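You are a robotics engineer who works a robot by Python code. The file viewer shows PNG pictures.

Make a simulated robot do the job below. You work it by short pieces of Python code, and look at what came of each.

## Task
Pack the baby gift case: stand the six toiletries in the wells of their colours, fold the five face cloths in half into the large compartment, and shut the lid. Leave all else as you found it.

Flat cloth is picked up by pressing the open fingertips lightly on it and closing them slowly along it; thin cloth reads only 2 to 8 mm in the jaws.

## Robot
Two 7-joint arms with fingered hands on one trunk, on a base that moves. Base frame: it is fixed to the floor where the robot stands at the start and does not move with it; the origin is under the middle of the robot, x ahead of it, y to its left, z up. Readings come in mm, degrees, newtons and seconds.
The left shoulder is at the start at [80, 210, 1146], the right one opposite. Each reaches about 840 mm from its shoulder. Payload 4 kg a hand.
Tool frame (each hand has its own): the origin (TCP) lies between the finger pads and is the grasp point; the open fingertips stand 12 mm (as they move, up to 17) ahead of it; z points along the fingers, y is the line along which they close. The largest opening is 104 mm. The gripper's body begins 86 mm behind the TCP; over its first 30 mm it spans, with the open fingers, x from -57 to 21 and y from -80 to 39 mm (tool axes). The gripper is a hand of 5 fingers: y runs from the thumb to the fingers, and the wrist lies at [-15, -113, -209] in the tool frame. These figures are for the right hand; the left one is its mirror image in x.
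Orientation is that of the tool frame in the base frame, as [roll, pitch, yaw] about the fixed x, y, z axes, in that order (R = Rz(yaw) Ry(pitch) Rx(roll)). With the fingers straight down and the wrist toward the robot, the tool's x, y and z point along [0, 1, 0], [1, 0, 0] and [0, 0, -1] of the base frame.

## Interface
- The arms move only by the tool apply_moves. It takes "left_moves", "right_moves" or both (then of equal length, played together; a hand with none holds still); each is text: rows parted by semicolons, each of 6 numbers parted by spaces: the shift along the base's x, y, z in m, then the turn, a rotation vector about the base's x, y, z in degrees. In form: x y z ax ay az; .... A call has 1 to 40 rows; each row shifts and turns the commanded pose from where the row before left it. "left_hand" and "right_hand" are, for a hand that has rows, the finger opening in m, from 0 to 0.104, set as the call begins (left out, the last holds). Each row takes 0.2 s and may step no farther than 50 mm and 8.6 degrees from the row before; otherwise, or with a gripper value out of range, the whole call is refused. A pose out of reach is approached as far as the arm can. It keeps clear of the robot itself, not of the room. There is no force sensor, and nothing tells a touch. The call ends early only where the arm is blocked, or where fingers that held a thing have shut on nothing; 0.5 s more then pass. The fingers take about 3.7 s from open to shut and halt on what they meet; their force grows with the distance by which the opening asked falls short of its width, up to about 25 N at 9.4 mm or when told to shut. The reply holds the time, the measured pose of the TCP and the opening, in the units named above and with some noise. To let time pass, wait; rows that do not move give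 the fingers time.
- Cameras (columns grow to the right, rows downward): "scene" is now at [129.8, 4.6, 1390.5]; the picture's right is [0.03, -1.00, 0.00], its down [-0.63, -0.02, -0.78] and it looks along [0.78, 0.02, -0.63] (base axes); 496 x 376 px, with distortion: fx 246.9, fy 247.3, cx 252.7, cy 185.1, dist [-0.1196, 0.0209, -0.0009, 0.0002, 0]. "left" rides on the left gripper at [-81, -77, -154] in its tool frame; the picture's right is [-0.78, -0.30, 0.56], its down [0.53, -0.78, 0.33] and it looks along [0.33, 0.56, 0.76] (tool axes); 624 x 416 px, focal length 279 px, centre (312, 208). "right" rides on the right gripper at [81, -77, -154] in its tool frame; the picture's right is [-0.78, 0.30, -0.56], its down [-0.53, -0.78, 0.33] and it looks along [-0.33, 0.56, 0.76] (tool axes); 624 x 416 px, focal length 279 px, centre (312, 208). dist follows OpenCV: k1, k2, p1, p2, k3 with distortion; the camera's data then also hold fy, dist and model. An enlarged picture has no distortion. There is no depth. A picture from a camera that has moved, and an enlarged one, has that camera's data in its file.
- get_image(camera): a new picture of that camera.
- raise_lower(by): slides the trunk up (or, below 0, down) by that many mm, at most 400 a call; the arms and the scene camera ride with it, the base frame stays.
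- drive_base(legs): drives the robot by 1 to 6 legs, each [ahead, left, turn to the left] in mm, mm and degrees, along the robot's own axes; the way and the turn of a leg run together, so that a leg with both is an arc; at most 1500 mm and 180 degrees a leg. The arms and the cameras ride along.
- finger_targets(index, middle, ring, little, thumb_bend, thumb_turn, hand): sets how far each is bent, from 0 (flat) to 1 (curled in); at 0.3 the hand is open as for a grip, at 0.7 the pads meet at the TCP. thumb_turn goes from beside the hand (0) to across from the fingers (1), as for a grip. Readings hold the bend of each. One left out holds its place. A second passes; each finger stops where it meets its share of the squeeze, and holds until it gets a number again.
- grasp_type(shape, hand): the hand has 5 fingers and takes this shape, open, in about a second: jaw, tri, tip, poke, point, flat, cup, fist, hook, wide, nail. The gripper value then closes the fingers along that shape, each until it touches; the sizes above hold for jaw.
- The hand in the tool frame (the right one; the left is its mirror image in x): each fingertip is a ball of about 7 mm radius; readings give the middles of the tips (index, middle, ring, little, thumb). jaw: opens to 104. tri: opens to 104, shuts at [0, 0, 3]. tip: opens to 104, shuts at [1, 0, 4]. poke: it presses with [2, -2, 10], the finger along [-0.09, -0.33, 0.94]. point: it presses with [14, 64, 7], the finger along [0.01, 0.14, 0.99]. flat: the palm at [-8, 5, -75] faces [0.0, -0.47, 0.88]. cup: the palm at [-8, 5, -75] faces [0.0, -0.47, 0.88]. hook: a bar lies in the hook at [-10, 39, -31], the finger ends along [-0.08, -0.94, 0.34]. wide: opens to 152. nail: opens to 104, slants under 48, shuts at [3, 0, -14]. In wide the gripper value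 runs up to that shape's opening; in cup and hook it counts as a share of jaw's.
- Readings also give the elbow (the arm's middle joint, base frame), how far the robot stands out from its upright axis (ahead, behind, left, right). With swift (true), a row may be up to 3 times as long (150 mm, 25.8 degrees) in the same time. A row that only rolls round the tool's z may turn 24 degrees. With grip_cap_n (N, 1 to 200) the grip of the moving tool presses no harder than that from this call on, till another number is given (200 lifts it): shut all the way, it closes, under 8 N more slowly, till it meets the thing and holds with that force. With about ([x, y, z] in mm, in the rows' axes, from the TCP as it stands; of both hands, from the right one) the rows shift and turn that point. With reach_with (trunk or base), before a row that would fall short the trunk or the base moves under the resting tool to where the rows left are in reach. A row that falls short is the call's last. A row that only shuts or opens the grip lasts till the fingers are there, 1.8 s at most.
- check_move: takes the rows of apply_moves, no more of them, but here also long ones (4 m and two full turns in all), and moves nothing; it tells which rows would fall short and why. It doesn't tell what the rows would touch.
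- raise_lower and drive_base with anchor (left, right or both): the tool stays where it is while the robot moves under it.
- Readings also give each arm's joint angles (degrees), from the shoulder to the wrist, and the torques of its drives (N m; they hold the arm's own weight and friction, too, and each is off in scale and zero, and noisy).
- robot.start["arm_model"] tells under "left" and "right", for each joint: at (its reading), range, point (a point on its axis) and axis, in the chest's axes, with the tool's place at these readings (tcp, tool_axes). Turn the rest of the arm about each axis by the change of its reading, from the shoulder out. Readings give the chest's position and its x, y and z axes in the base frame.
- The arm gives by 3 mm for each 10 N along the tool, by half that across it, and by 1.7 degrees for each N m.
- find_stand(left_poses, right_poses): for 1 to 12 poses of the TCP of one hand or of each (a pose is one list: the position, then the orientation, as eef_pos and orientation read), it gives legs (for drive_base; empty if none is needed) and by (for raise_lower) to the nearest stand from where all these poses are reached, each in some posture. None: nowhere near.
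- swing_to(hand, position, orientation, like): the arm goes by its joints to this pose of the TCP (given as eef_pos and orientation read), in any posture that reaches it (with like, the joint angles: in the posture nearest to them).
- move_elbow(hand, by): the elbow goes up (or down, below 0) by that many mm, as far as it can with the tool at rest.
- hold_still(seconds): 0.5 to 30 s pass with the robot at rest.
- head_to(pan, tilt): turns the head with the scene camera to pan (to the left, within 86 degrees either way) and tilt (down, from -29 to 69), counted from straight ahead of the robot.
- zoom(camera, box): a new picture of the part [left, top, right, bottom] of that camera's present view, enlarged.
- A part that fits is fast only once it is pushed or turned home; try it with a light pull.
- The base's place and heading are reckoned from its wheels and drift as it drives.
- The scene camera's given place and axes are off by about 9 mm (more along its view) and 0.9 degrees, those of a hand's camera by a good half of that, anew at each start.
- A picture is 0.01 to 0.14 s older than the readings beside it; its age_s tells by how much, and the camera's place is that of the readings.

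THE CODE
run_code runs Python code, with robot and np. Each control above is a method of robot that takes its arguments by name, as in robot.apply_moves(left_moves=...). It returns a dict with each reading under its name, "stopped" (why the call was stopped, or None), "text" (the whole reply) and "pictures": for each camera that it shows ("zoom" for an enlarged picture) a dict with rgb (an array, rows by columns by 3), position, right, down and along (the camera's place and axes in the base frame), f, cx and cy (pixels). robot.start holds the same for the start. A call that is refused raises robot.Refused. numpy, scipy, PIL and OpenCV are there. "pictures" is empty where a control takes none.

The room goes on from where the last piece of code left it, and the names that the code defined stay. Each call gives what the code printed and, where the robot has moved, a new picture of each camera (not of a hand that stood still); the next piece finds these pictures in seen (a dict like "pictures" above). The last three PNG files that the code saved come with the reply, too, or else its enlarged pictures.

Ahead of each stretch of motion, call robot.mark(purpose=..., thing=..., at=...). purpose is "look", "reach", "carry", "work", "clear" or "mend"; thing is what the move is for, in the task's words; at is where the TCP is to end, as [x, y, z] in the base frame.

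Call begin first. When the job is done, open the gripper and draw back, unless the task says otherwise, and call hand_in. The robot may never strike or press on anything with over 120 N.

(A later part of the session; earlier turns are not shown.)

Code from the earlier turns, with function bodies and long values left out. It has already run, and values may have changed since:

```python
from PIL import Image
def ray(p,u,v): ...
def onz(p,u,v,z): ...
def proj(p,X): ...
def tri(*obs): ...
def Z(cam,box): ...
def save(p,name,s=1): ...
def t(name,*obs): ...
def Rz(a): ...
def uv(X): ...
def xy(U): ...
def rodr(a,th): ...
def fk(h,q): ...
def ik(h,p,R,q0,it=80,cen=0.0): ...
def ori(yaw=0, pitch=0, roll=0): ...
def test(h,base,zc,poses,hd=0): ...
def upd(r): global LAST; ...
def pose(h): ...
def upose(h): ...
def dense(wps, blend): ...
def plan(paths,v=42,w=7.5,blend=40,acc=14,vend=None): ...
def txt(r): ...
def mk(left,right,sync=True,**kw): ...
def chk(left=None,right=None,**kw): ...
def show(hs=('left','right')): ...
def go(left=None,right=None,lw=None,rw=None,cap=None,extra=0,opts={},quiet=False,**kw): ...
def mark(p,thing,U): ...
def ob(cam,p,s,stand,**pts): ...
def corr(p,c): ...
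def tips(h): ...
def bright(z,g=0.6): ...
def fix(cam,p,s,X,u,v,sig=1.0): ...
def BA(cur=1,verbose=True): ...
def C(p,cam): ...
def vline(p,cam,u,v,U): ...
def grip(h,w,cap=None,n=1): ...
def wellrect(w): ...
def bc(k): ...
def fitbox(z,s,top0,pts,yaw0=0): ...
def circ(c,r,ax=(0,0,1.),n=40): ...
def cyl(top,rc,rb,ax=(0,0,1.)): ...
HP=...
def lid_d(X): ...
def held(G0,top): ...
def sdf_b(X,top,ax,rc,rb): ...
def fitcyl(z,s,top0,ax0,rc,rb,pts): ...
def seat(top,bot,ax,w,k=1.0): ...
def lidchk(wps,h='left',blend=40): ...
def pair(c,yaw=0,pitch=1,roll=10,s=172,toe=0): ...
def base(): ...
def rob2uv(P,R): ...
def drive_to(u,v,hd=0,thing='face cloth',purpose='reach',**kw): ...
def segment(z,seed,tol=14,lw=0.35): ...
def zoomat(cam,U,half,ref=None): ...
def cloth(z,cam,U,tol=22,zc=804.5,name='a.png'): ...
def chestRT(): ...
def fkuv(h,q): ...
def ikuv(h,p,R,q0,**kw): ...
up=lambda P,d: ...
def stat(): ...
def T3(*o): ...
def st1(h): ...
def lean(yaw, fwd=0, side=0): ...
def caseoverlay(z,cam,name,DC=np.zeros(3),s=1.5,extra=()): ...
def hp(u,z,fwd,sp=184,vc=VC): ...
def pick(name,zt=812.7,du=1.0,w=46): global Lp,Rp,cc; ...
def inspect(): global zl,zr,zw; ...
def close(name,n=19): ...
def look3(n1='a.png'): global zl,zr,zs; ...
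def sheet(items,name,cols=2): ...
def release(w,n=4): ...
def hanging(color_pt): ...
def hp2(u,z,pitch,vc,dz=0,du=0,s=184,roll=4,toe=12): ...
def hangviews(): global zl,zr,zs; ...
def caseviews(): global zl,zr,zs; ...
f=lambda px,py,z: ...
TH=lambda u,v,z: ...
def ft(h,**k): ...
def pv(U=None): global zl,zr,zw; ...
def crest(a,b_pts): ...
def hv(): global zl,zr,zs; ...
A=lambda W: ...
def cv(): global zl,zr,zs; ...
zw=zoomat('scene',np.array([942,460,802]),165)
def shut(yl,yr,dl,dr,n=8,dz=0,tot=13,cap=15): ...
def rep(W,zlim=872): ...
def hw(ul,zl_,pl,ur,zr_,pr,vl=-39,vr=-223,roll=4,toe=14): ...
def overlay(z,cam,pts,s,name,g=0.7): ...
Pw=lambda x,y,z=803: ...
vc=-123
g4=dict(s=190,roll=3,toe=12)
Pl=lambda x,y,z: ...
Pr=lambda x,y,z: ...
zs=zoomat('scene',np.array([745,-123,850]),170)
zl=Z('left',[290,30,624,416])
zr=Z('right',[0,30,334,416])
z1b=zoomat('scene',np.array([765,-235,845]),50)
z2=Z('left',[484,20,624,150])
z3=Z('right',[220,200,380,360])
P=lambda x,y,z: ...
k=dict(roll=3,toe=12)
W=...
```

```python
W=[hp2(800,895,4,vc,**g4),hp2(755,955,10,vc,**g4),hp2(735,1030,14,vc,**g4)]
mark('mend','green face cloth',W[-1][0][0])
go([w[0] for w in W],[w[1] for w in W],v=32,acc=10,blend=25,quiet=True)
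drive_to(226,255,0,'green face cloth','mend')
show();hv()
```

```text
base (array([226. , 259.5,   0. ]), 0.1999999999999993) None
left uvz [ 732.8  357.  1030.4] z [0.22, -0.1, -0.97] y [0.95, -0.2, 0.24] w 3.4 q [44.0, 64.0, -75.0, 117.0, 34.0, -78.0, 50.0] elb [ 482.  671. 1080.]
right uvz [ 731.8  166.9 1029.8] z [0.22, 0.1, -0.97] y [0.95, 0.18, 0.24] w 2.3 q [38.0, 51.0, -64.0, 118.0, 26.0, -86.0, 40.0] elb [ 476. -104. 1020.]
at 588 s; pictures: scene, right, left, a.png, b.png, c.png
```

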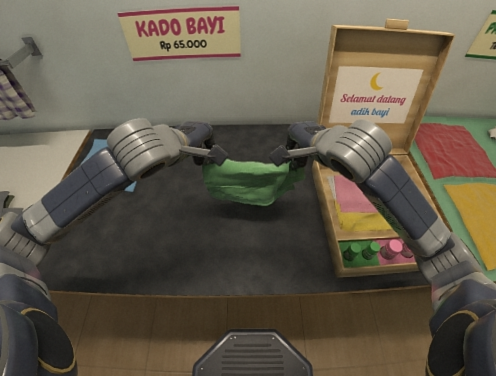

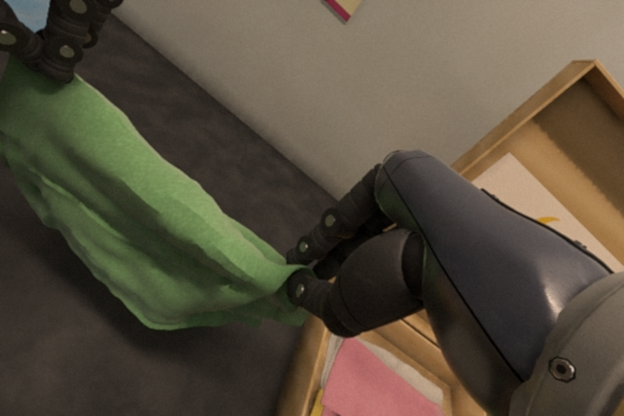

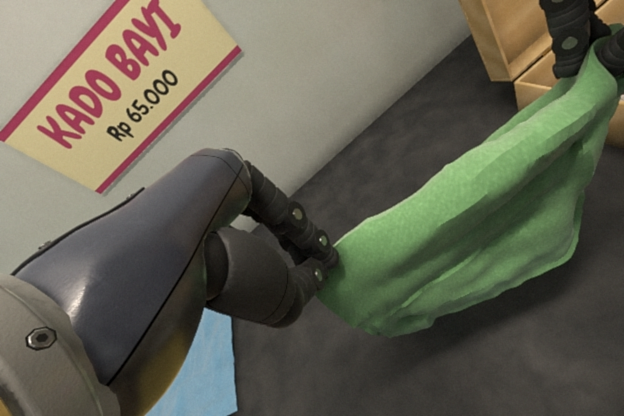

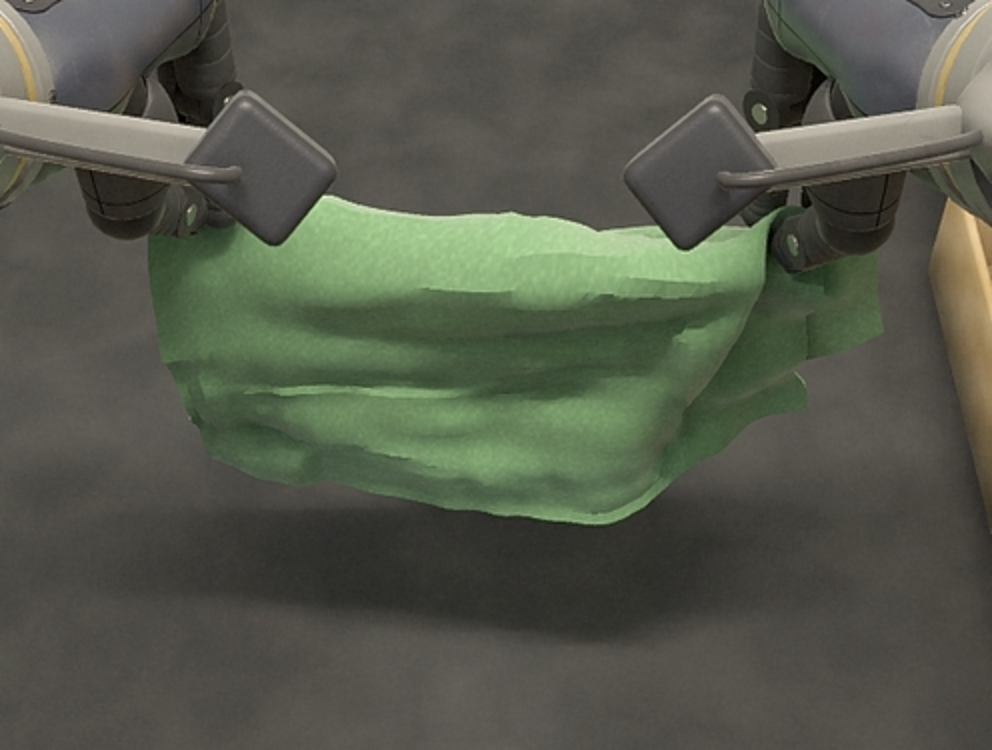

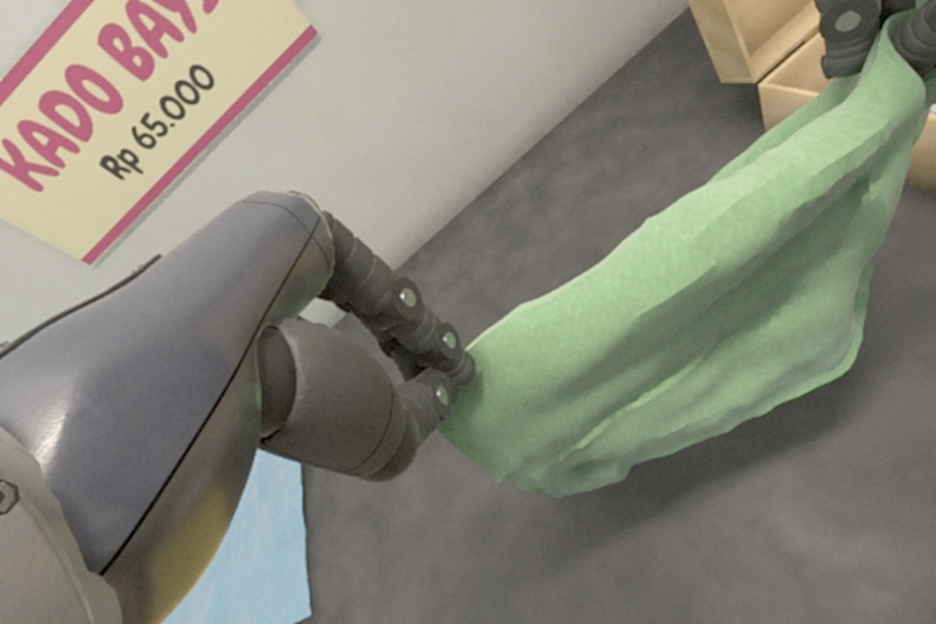

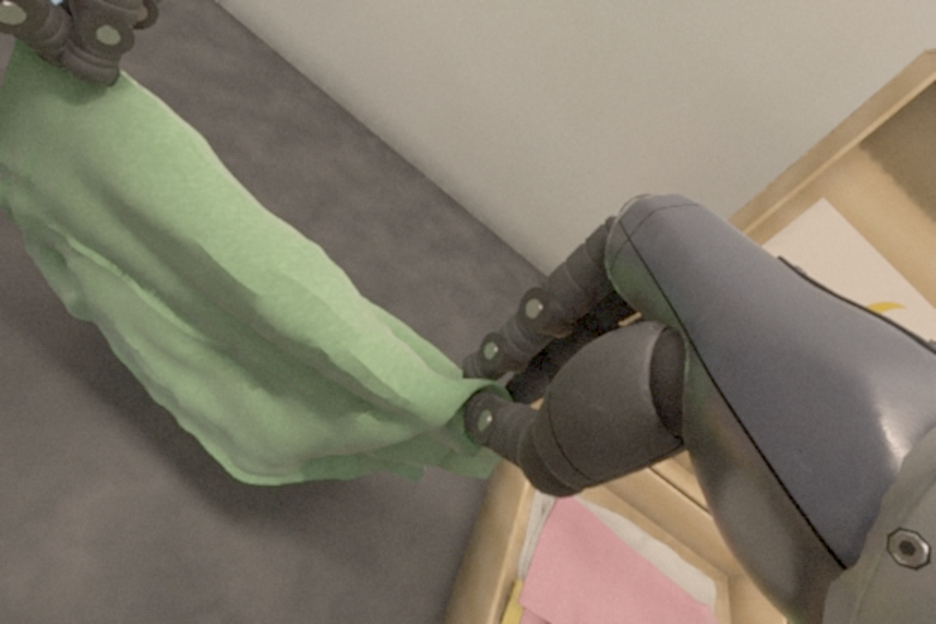

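```python
print('far R',T3((zs,'scene',2,885,332),(zr,'right',1.5,487,478)),'near R',T3((zs,'scene',2,808,407),(zr,'right',1.5,417,484)))
print('near L',T3((zs,'scene',2,212,457),(zl,'left',1.5,556,497)),'near mid',T3((zs,'scene',2,612,525),(zl,'left',1.5,850,367),(zr,'right',1.5,243,483)))
vt=262
W=[hw(655,945,-10,655,945,-10,vl=vt+95,vr=vt-95,**k),hw(668,917,-12,668,912,-12,vl=vt+95,vr=vt-95,**k),hw(720,905,-12,715,882,-12,vl=vt+94,vr=vt-94,**k),hw(765,868,-8,760,858,-10,vl=vt+95,vr=vt-95,**k),hw(815,828,0,805,826,-6,vl=vt+95,vr=vt-95,**k)]
rep(W);chk([w[0] for w in W],[w[1] for w in W])
mark('mend','green face cloth',W[-1][0][0])
go([w[0] for w in W],[w[1] for w in W],v=26,acc=10,vend=6,extra=1,blend=12)
pv(np.array([745,vt,805]))
```

```text
far R (array([741.3, 122.3, 947.7]), [0.4, 0.4]) near R (array([731.3, 147.2, 915.7]), [0.3, 0.3])
near L (array([719.5, 372.6, 900.7]), [1.1, 1.1]) near mid (array([687.7, 221.8, 903.1]), [0.6, 0.6, 0.7])
left [655. 357. 945.] low v None | right [655. 167. 945.] low v None | cams 69.0
left [668. 357. 917.] low v None | right [668. 167. 912.] low v None | cams 67.0
left [720. 356. 905.] low v None | right [715. 168. 882.] low v (168.0, 186.0) | cams 69.0
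left [765. 357. 868.] low v (339.0, 366.0) | right [760. 167. 858.] low v (138.0, 185.0) | cams 71.0
left [815. 357. 828.] low v (330.0, 404.0) | right [805. 167. 826.] low v (121.0, 195.0) | cams 77.0
11 rows: every row is in reach
left fingertips at the last pose, as now bent (base frame): [[622.0, 625.0, 826.0], [626.0, 643.0, 827.0], [616.0, 661.0, 892.0], [613.0, 673.0, 896.0], [619.0, 634.0, 829.0]]
right fingertips at the last pose, as now bent (base frame): [[677.0, 459.0, 825.0], [689.0, 442.0, 825.0], [704.0, 432.0, 891.0], [710.0, 422.0, 894.0], [670.0, 445.0, 826.0]]
left uvz [814.9 358.8 827. ] z [-0.01, -0.05, -1.0] y [0.98, -0.21, 0.0] w 3.4 q [34.0, 54.0, -83.0, 77.0, 35.0, -55.0, 37.0] elb [ 494.  621. 1037.]
right uvz [804.3 169.4 825.7] z [-0.11, 0.03, -0.99] y [0.97, 0.21, -0.1] w 2.3 q [28.0, 47.0, -68.0, 75.0, 31.0, -66.0, 28.0] elb [ 488.  -65. 1005.]
at 592 s; pictures: scene, right, left, a.png, b.png, c.png
```

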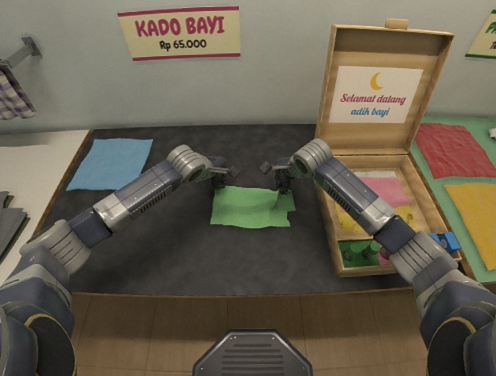

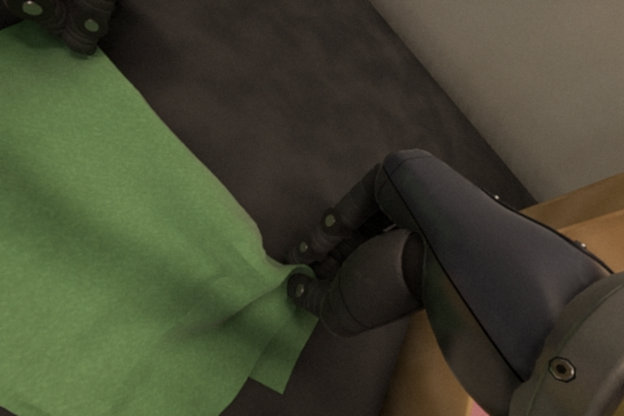

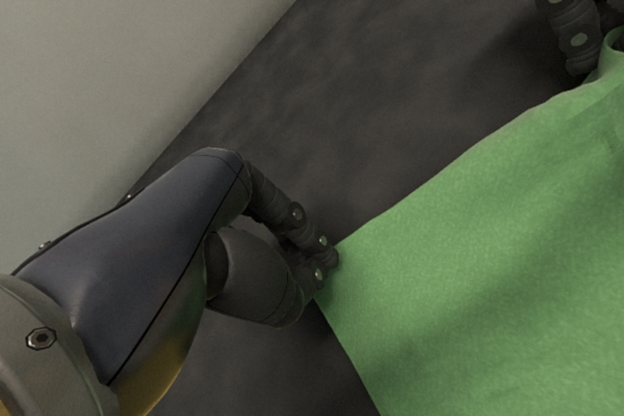

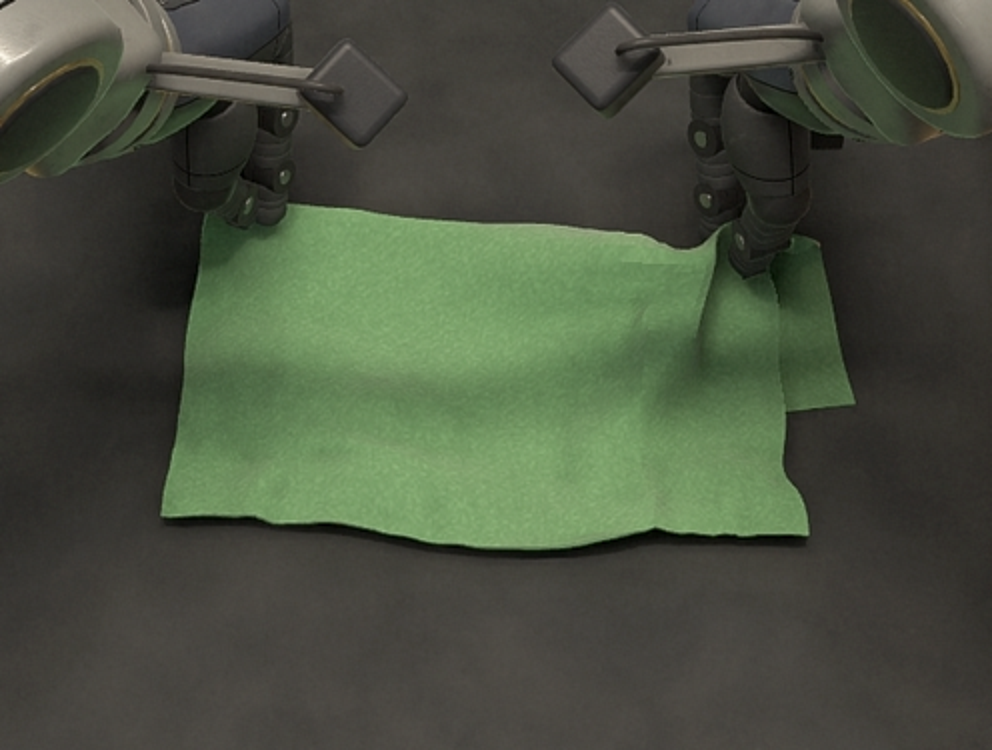

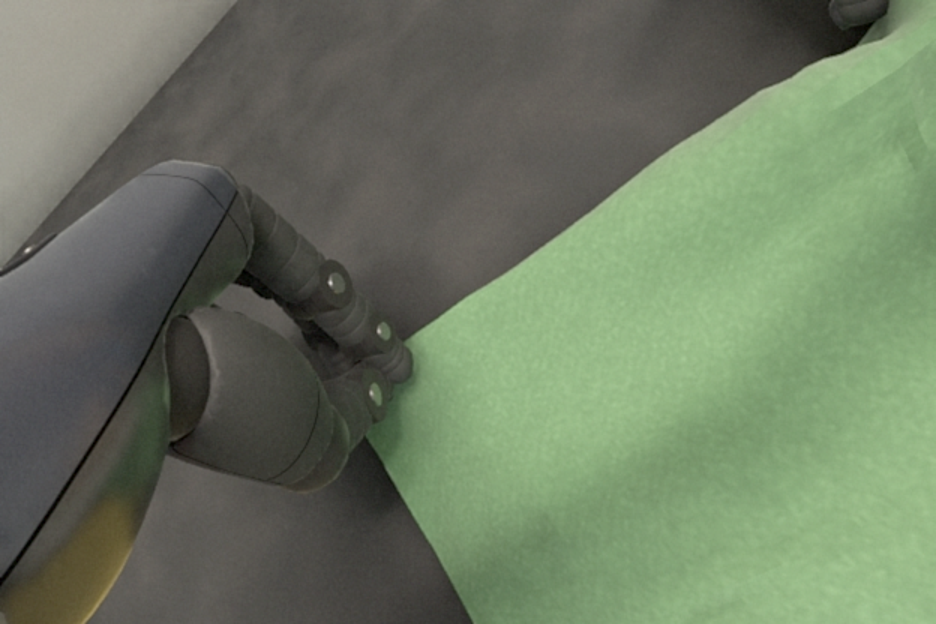

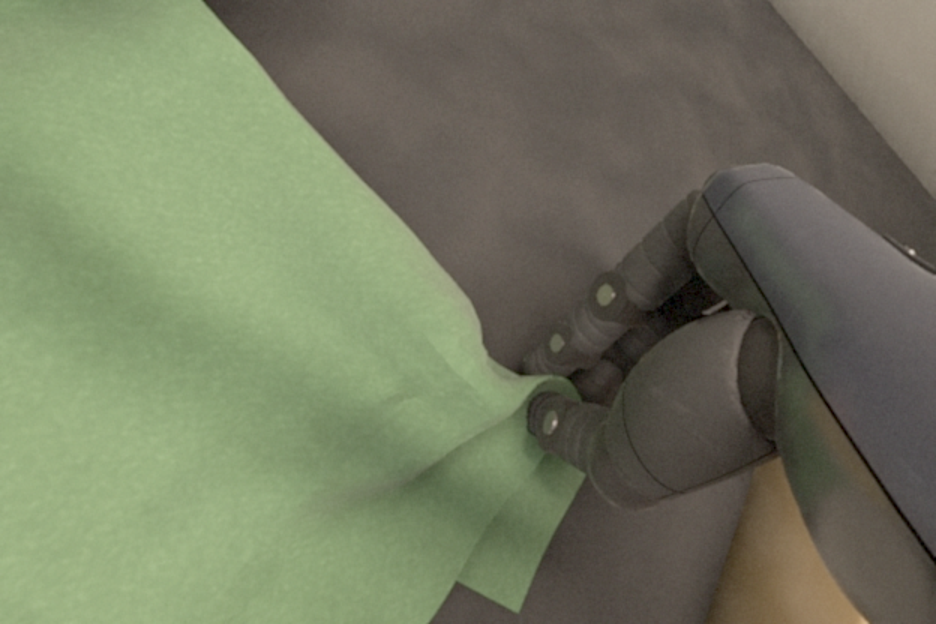

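```python
Pw=lambda x,y,z=804:uv(onz(C(zw,'scene'),x/2,y/2,z)).round(0)
print('far R corner',Pw(855,404,803),'far edge',Pw(787,411,803),'far R back',Pw(820,243,806),Pw(820,243,815))
print('near corners',Pw(162,516,807),Pw(808,535,807),'mid',Pw(500,548,807),'near left edge',Pw(183,380,808),Pw(205,215,818))
print('near right edge',Pw(785,470,807),Pw(780,350,810),Pw(773,280,815))
print('fold',Pw(300,205,818),Pw(500,224,815),Pw(640,235,815))
z1=zoomat('scene',np.array([745,380,805]),75);save(bright(z1,0.6),'a.png',2)
```

```text
far R corner [734. 129. 803.] far edge [731. 154. 803.] far R back [807. 135. 806.] [801. 137. 815.]
near corners [685. 383. 807.] [677. 152. 807.] mid [672. 262. 807.] near left edge [742. 381. 808.] [812. 378. 818.]
near right edge [704. 158. 807.] [754. 156. 810.] [783. 157. 815.]
fold [817. 341. 818.] [810. 262. 815.] [804. 207. 815.]
at 592 s; pictures: a.png
```

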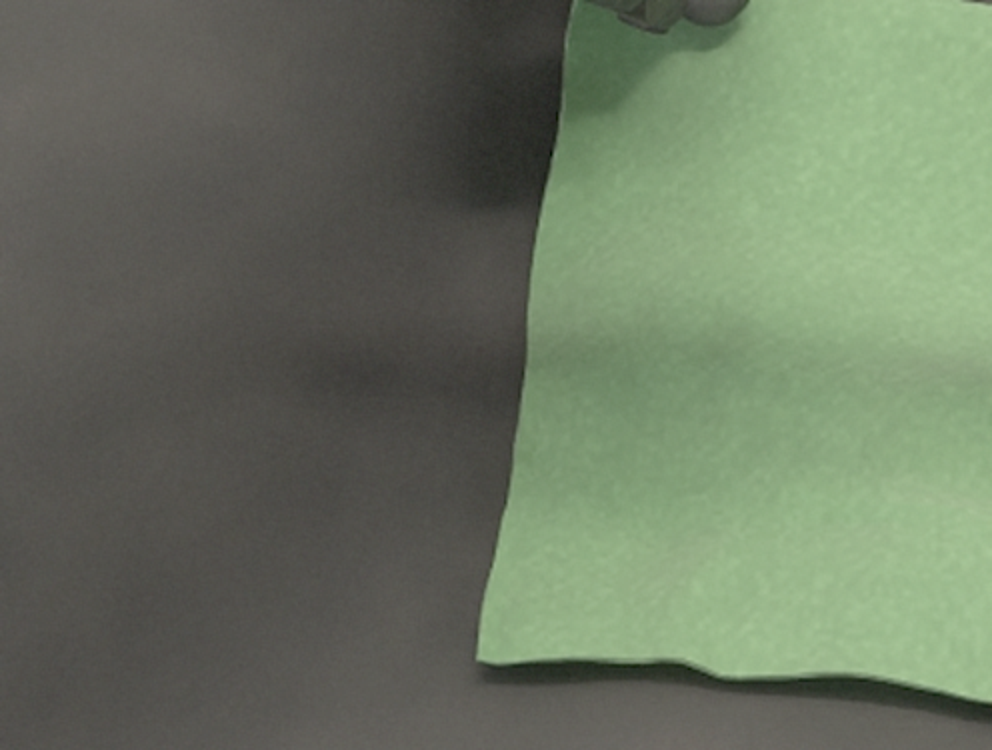

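```python
vt=264
W=[hp2(775,890,6,vt,**g4),hp2(760,960,16,vt,**g4),hp2(790,1030,26,vt,**g4)]
mark('carry','green face cloth',W[-1][0][0])
go([w[0] for w in W],[w[1] for w in W],v=32,acc=10,blend=25,quiet=True)
b,h=base();off=(upose('left')[0][1]+upose('right')[0][1])/2-b[1]
drive_to(226,-124-off,0,'green face cloth','carry')
show()
zs=Z('scene',[165,110,345,260]);save(bright(zs,0.9),'a.png',2)
zl=Z('left',[290,30,624,416]);zr=Z('right',[0,30,334,416]);save(bright(zl,0.7),'b.png',1.5);save(bright(zr,0.6),'c.png',1.5)
```

```text
base (array([ 234.5, -128.6,    0. ]), 0.6999999999999993) None
left uvz [ 794.   -22.6 1029.7] z [0.42, -0.13, -0.9] y [0.88, -0.15, 0.44] w 3.2 q [45.0, 57.0, -78.0, 112.0, 18.0, -64.0, 49.0] elb [ 468.  275. 1049.]
right uvz [ 796.5 -212.7 1030.7] z [0.41, 0.14, -0.9] y [0.89, 0.17, 0.43] w 2.3 q [39.0, 45.0, -65.0, 111.0, 14.0, -69.0, 37.0] elb [ 466. -479.  999.]
at 598 s; pictures: scene, right, left, a.png, b.png, c.png
```

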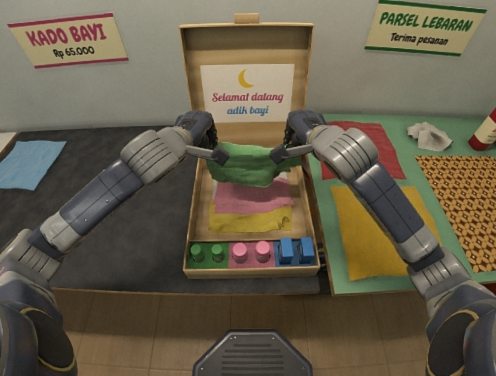

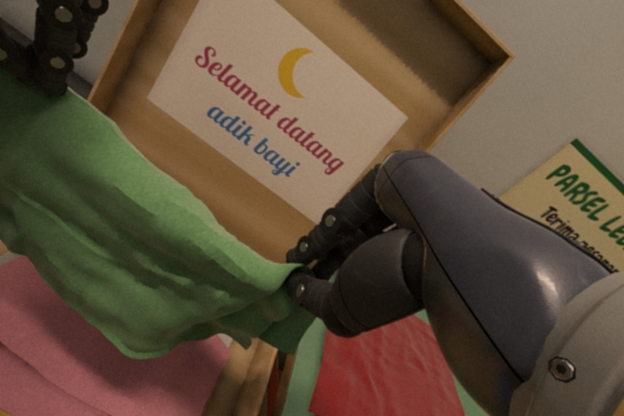

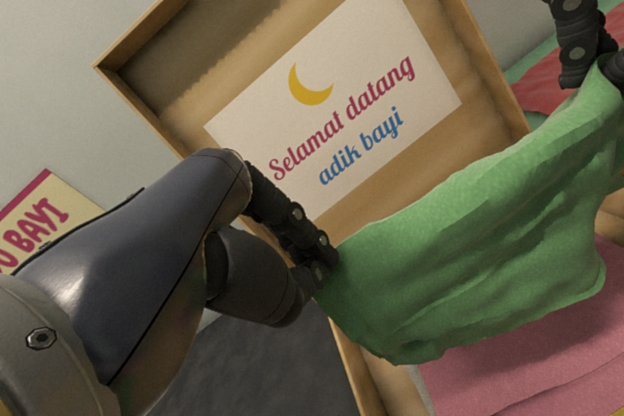

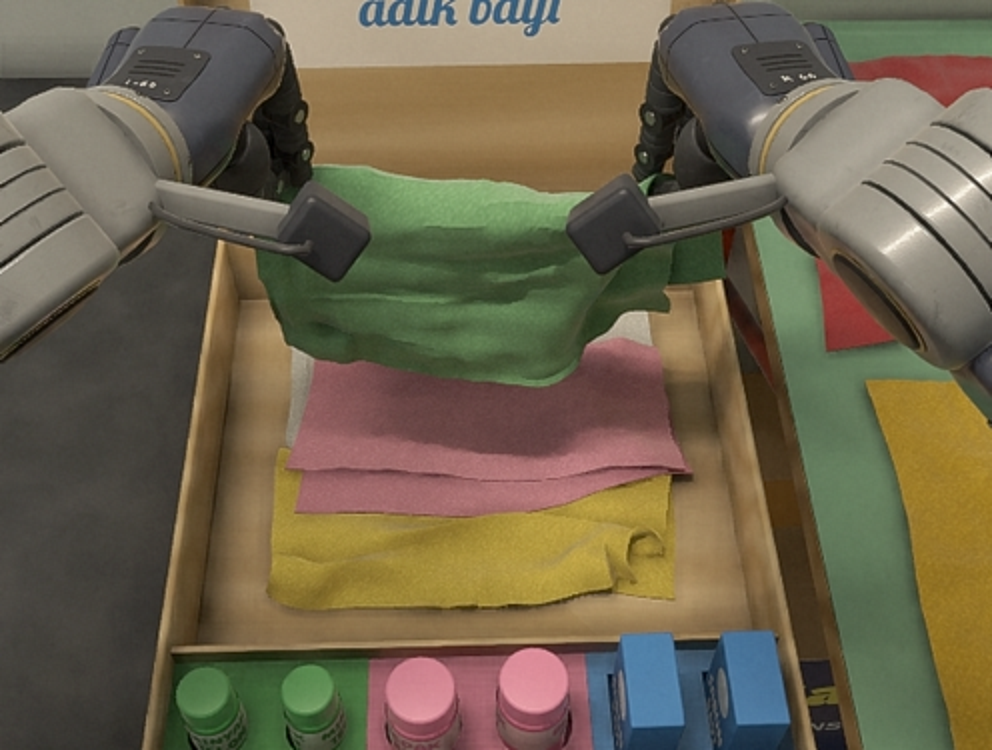

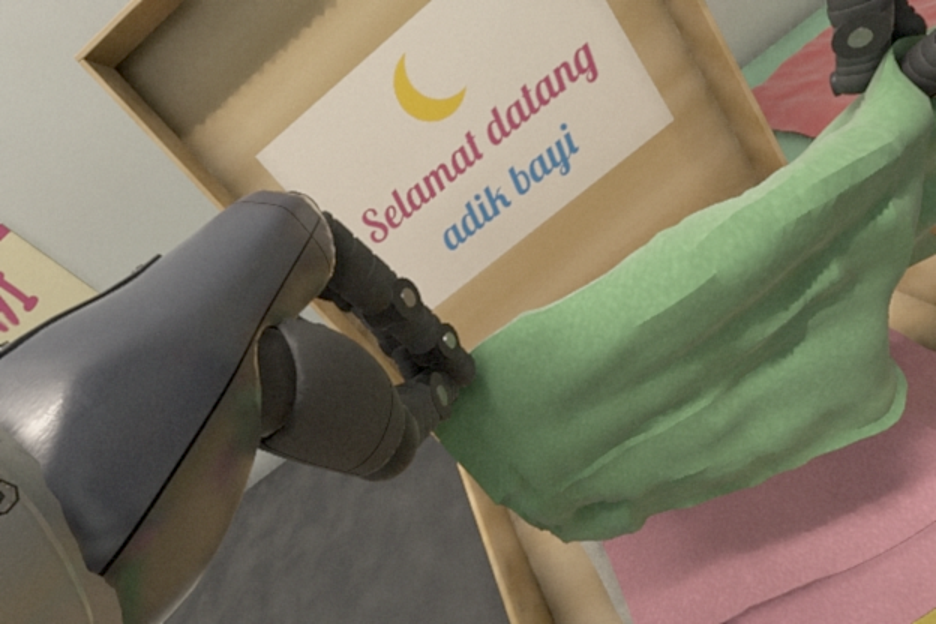

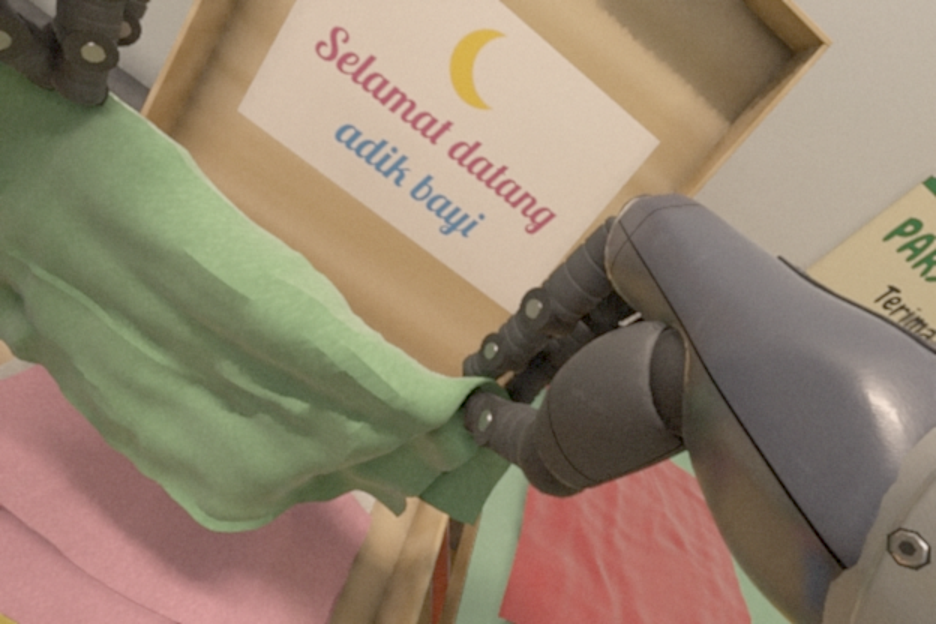

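```python
P=lambda x,y,z:uv(onz(C(zs,'scene'),x/2,y/2,z)).round(0)
print('left rim inner',P(171,655,865),P(222,290,865),'right rim inner',P(779,635,865),P(722,290,865))
print('divider',P(174,650,855),P(600,641,855),'floor back',P(243,298,806),P(690,286,806))
print('pink',P(296,512,810),P(288,468,822),P(690,474,814),'curl',P(650,530,835))
print('near mid',T3((zs,'scene',2,545,385),(zl,'left',1.5,895,424),(zr,'right',1.5,222,530)))
print('near L',T3((zs,'scene',2,313,360),(zl,'left',1.5,565,541)),'near R',T3((zs,'scene',2,668,310),(zr,'right',1.5,401,515)),'far R',T3((zs,'scene',2,724,278),(zr,'right',1.5,472,524)))
```

```text
left rim inner [606.  37. 865.] [856.  47. 865.] right rim inner [ 620. -277.  865.] [ 860. -274.  865.]
divider [613.  39. 855.] [ 621. -185.  855.] floor back [901.  49. 806.] [ 916. -266.  806.]
pink [725.  -8. 810.] [749.  -2. 822.] [ 752. -250.  814.] curl [ 700. -219.  835.]
near mid (array([ 757.7, -158.9,  896.3]), [1.9, 1.5, 2.1])
near L (array([792.8, -11.2, 879.8]), [8.9, 8.9]) near R (array([ 799.5, -228.8,  915.3]), [0.6, 0.6]) far R (array([ 793.3, -254.7,  949.8]), [0.3, 0.3])
at 598 s; pictures: none, as the robot has not moved
```

```python
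vc=-117;vv=dict(vl=vc+95,vr=vc-95,roll=3,toe=12)
W=[hw(872,985,30,876,982,30,**vv),hw(878,956,30,882,952,30,**vv),hw(850,951,29,858,945,29,**vv),hw(796,946,26,814,933,26,**vv)]
lidchk([w[0] for w in W],'left',blend=8);lidchk([w[1] for w in W],'right',blend=8);chk([w[0] for w in W],[w[1] for w in W])
mark('carry','green face cloth',W[-1][0][0])
go([w[0] for w in W],[w[1] for w in W],v=22,acc=10,vend=8,extra=1,blend=[20,6,10])
zs=zoomat('scene',np.array([790,-117,860]),170);save(bright(zs,0.8),'a.png',2)
zl=Z('left',[290,30,624,416]);zr=Z('right',[0,30,334,416]);save(bright(zl,0.7),'b.png',1.5);save(bright(zr,0.6),'c.png',1.5)
```

```text
lid clearance 15 at [876.5 -22.  959.5]
lid clearance 10 at [ 880.5 -212.   955.5]
7 rows: every row is in reach
left fingertips at the last pose, as now bent (base frame): [[747.0, 264.0, 943.0], [749.0, 282.0, 947.0], [712.0, 295.0, 1003.0], [707.0, 306.0, 1005.0], [742.0, 274.0, 945.0]]
right fingertips at the last pose, as now bent (base frame): [[828.0, 108.0, 930.0], [839.0, 91.0, 930.0], [824.0, 61.0, 989.0], [828.0, 49.0, 991.0], [822.0, 95.0, 923.0]]
left uvz [796.2 -22.8 946.5] z [0.42, -0.14, -0.9] y [0.89, -0.16, 0.44] w 3.2 q [51.0, 45.0, -87.0, 106.0, 7.0, -52.0, 47.0] elb [ 423.  261. 1004.]
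right uvz [ 814.  -214.2  932.7] z [0.42, 0.14, -0.9] y [0.88, 0.16, 0.44] w 2.3 q [44.0, 32.0, -72.0, 101.0, 4.0, -51.0, 33.0] elb [ 413. -455.  958.]
at 601 s; pictures: scene, right, left, a.png, b.png, c.png
```

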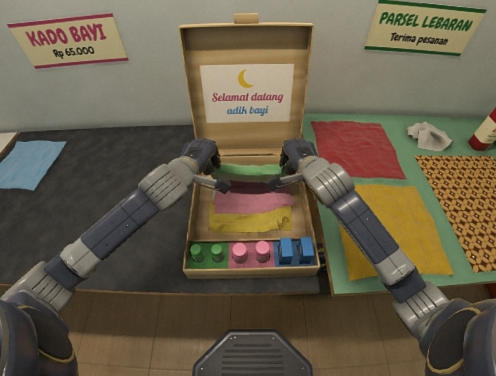

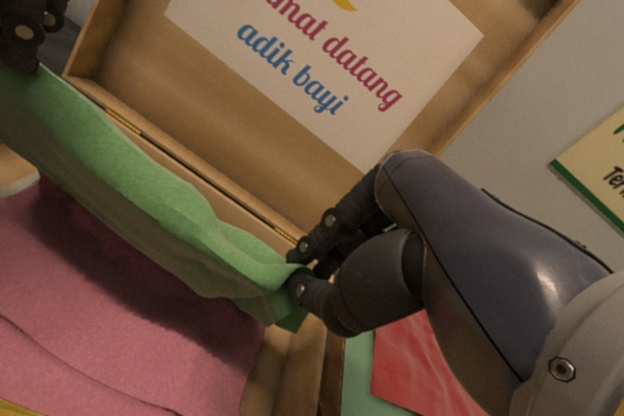

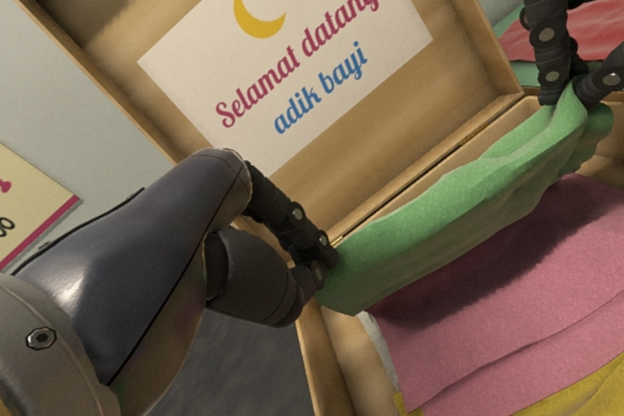

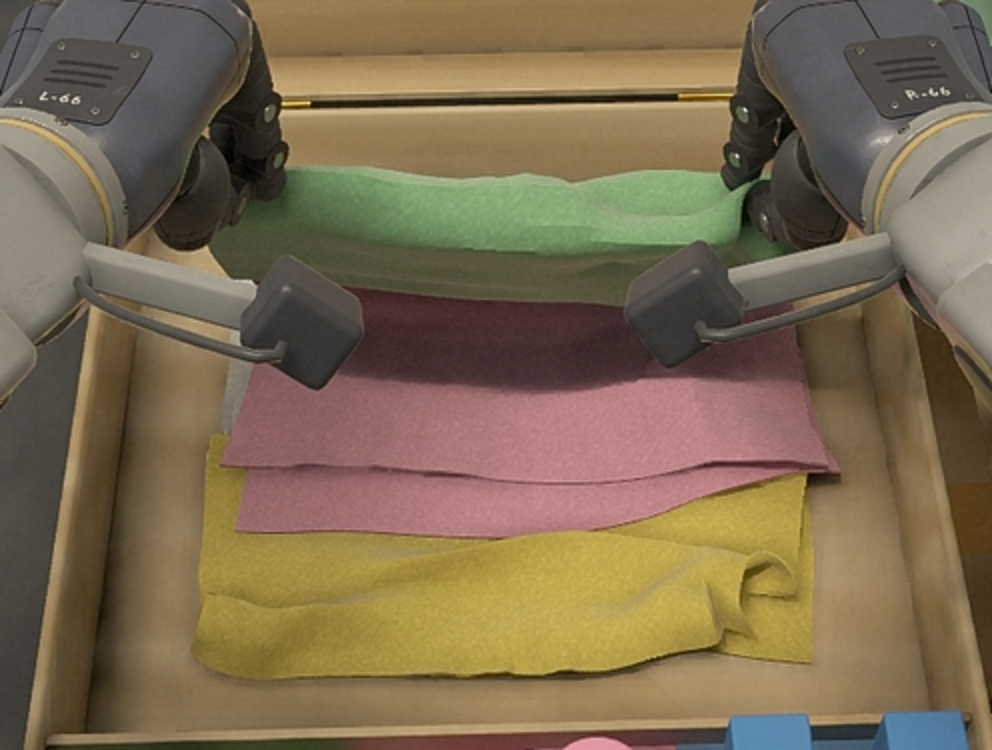

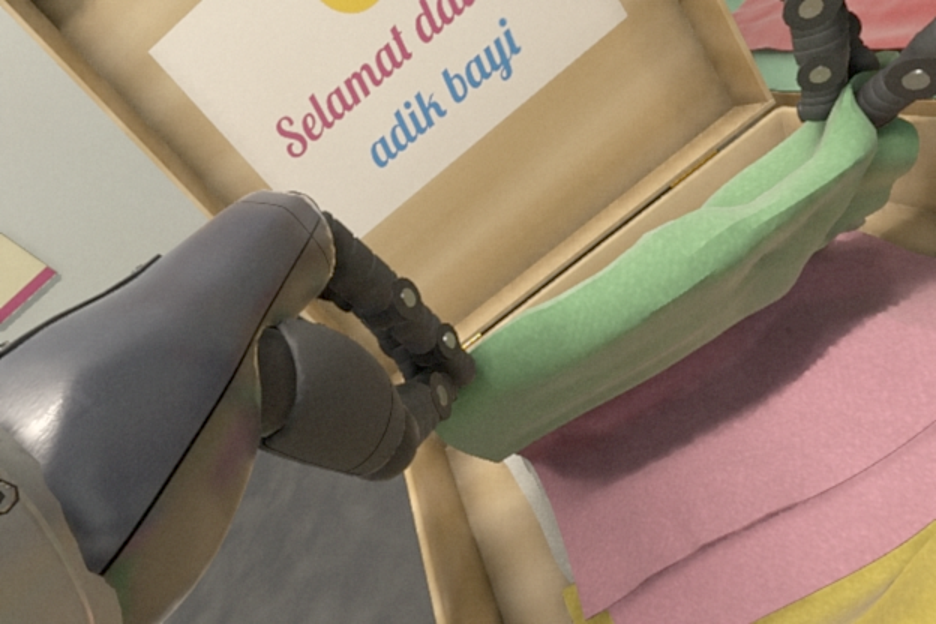

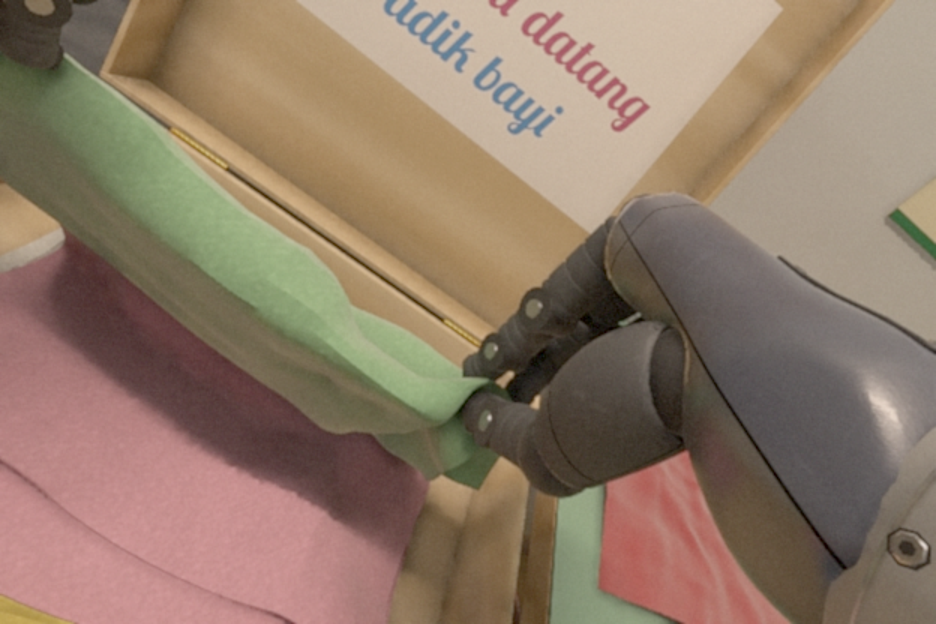

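```python
W=[hw(765,902,25,790,893,26,**vv),hw(735,866,22,762,862,25,**vv),hw(718,848,20,745,847,24,**vv)]
for h,(p,R) in zip(('left','right'),W[-1]):
    X=p+(HP*([1,1,1] if h=='left' else [-1,1,1]))@R.T
    print(h,'min u under z900',X[X[:,2]<900][:,0].min().round(0),'min z for u<625',X[X[:,0]<625][:,2].min().round(0) if (X[:,0]<625).any() else None,'v range low',X[X[:,2]<872][:,1].min().round(0),X[X[:,2]<872][:,1].max().round(0))
chk([w[0] for w in W],[w[1] for w in W])
mark('carry','green face cloth',W[-1][0][0])
go([w[0] for w in W],[w[1] for w in W],v=20,acc=10,vend=6,extra=1,blend=15)
cv()
```

```text
left min u under z900 646.0 min z for u<625 948.0 v range low -39.0 10.0
right min u under z900 671.0 min z for u<625 939.0 v range low -244.0 -196.0
5 rows: every row is in reach
left fingertips at the last pose, as now bent (base frame): [[674.0, 236.0, 845.0], [677.0, 254.0, 848.0], [645.0, 268.0, 907.0], [640.0, 279.0, 910.0], [669.0, 246.0, 847.0]]
right fingertips at the last pose, as now bent (base frame): [[763.0, 85.0, 844.0], [774.0, 67.0, 844.0], [761.0, 39.0, 904.0], [765.0, 27.0, 907.0], [757.0, 72.0, 838.0]]
left uvz [717.3 -22.3 848. ] z [0.33, -0.11, -0.94] y [0.92, -0.18, 0.34] w 3.2 q [73.0, 33.0, -112.0, 108.0, -6.0, -46.0, 48.0] elb [338. 251. 970.]
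right uvz [ 744.9 -211.8  847.2] z [0.39, 0.13, -0.91] y [0.9, 0.17, 0.41] w 2.3 q [82.0, 14.0, -108.0, 103.0, -8.0, -40.0, 27.0] elb [ 307. -417.  927.]
at 603 s; pictures: scene, right, left, a.png, b.png, c.png
```

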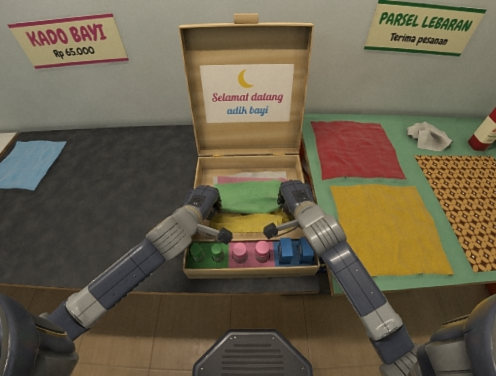

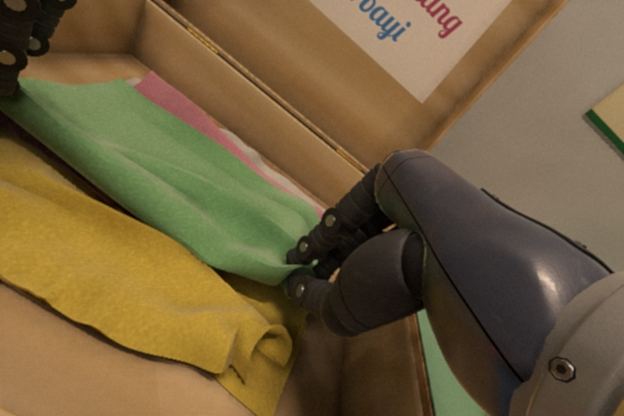

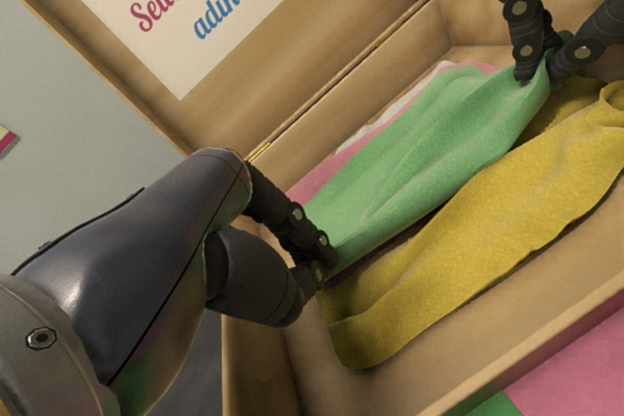

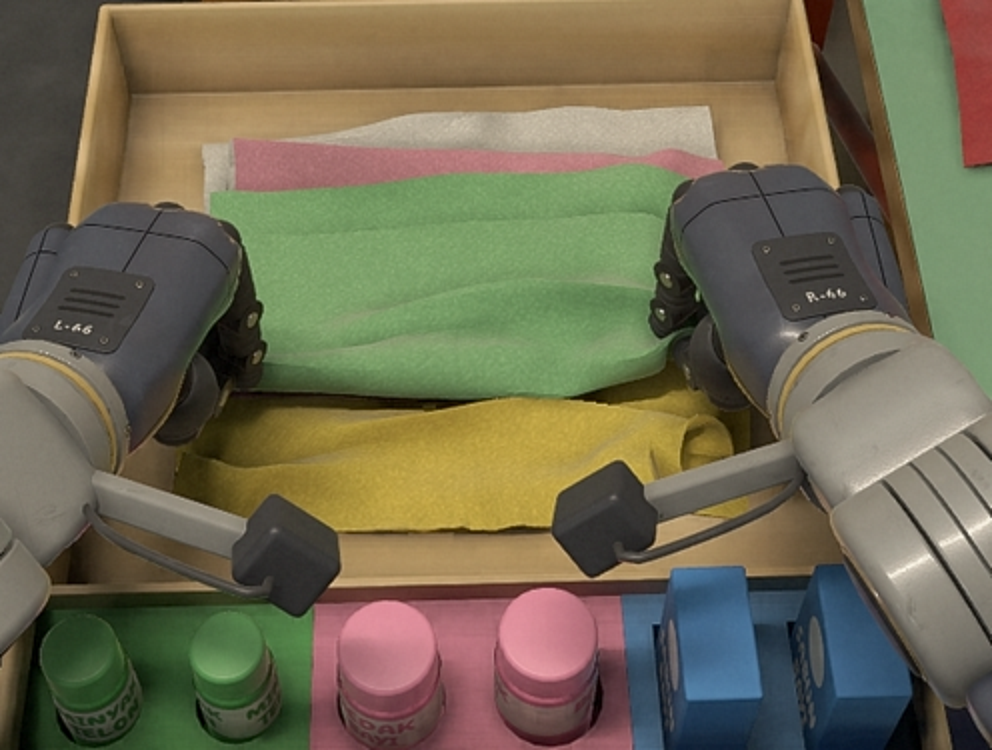

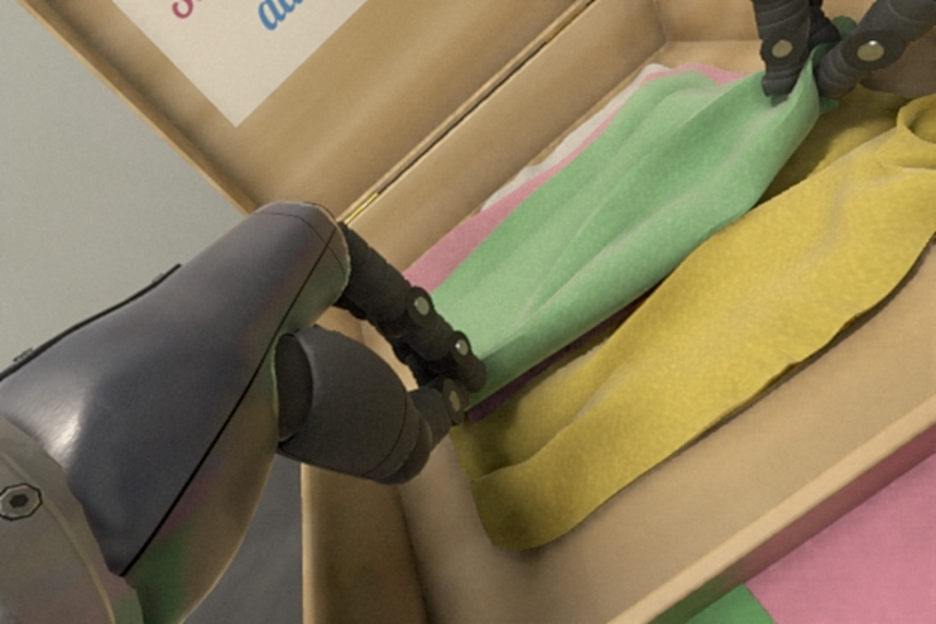

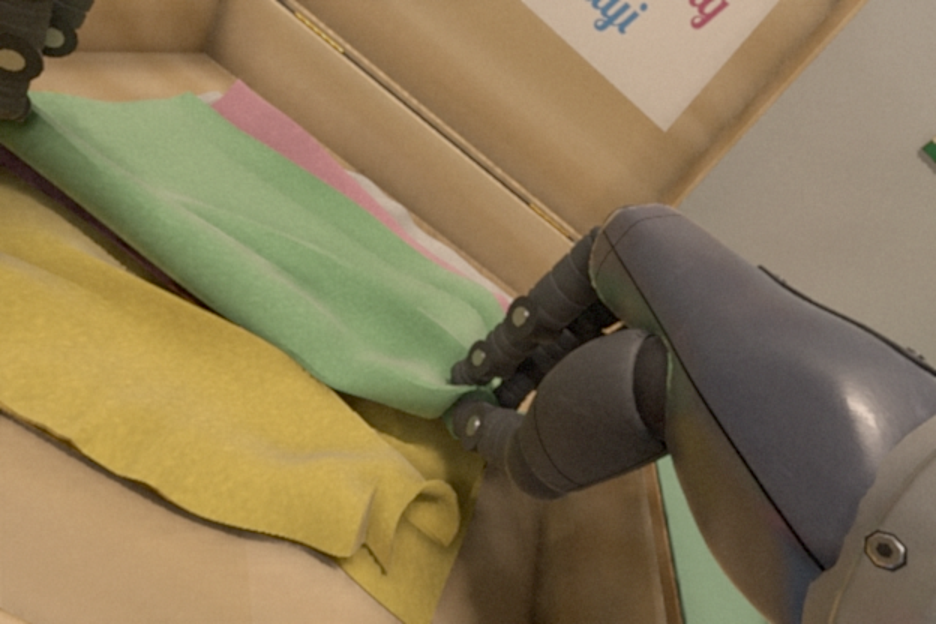

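```python
z1=zoomat('scene',np.array([810,-40,825]),70);z1b=zoomat('scene',np.array([810,-180,825]),70)
def enh(z,k=2.0):
    q=z['rgb'].astype(float);m=np.median(q.reshape(-1,3),0);return np.clip((q-m)*k+m*1.05,0,255).astype(np.uint8)
a=np.hstack([np.array(Image.fromarray(enh(z)).resize((744,562),Image.BICUBIC)) for z in(z1,z1b)]);save(a,'a.png')
z2=Z('left',[460,40,624,160]);save(enh(z2,1.6),'b.png',1.5)
z3=Z('right',[20,50,200,170]);save(enh(z3,2),'c.png',1.5)
P=lambda x,y,z:uv(onz(C(zs,'scene'),x/2,y/2,z)).round(0)
print('top edge',P(350,226,829),P(500,214,829),P(660,214,829),'bottom edge',P(212,192,822),P(400,181,826),P(640,165,826),'fold',P(270,390,835),P(560,397,828),P(670,360,835))
```

```text
top edge [802. -66. 829.] [ 809. -133.  829.] [ 810. -205.  829.] bottom edge [826.  -0. 822.] [830. -87. 826.] [ 841. -198.  826.] fold [712. -38. 835.] [ 714. -158.  828.] [ 729. -204.  835.]
at 603 s; pictures: a.png, b.png, c.png
```

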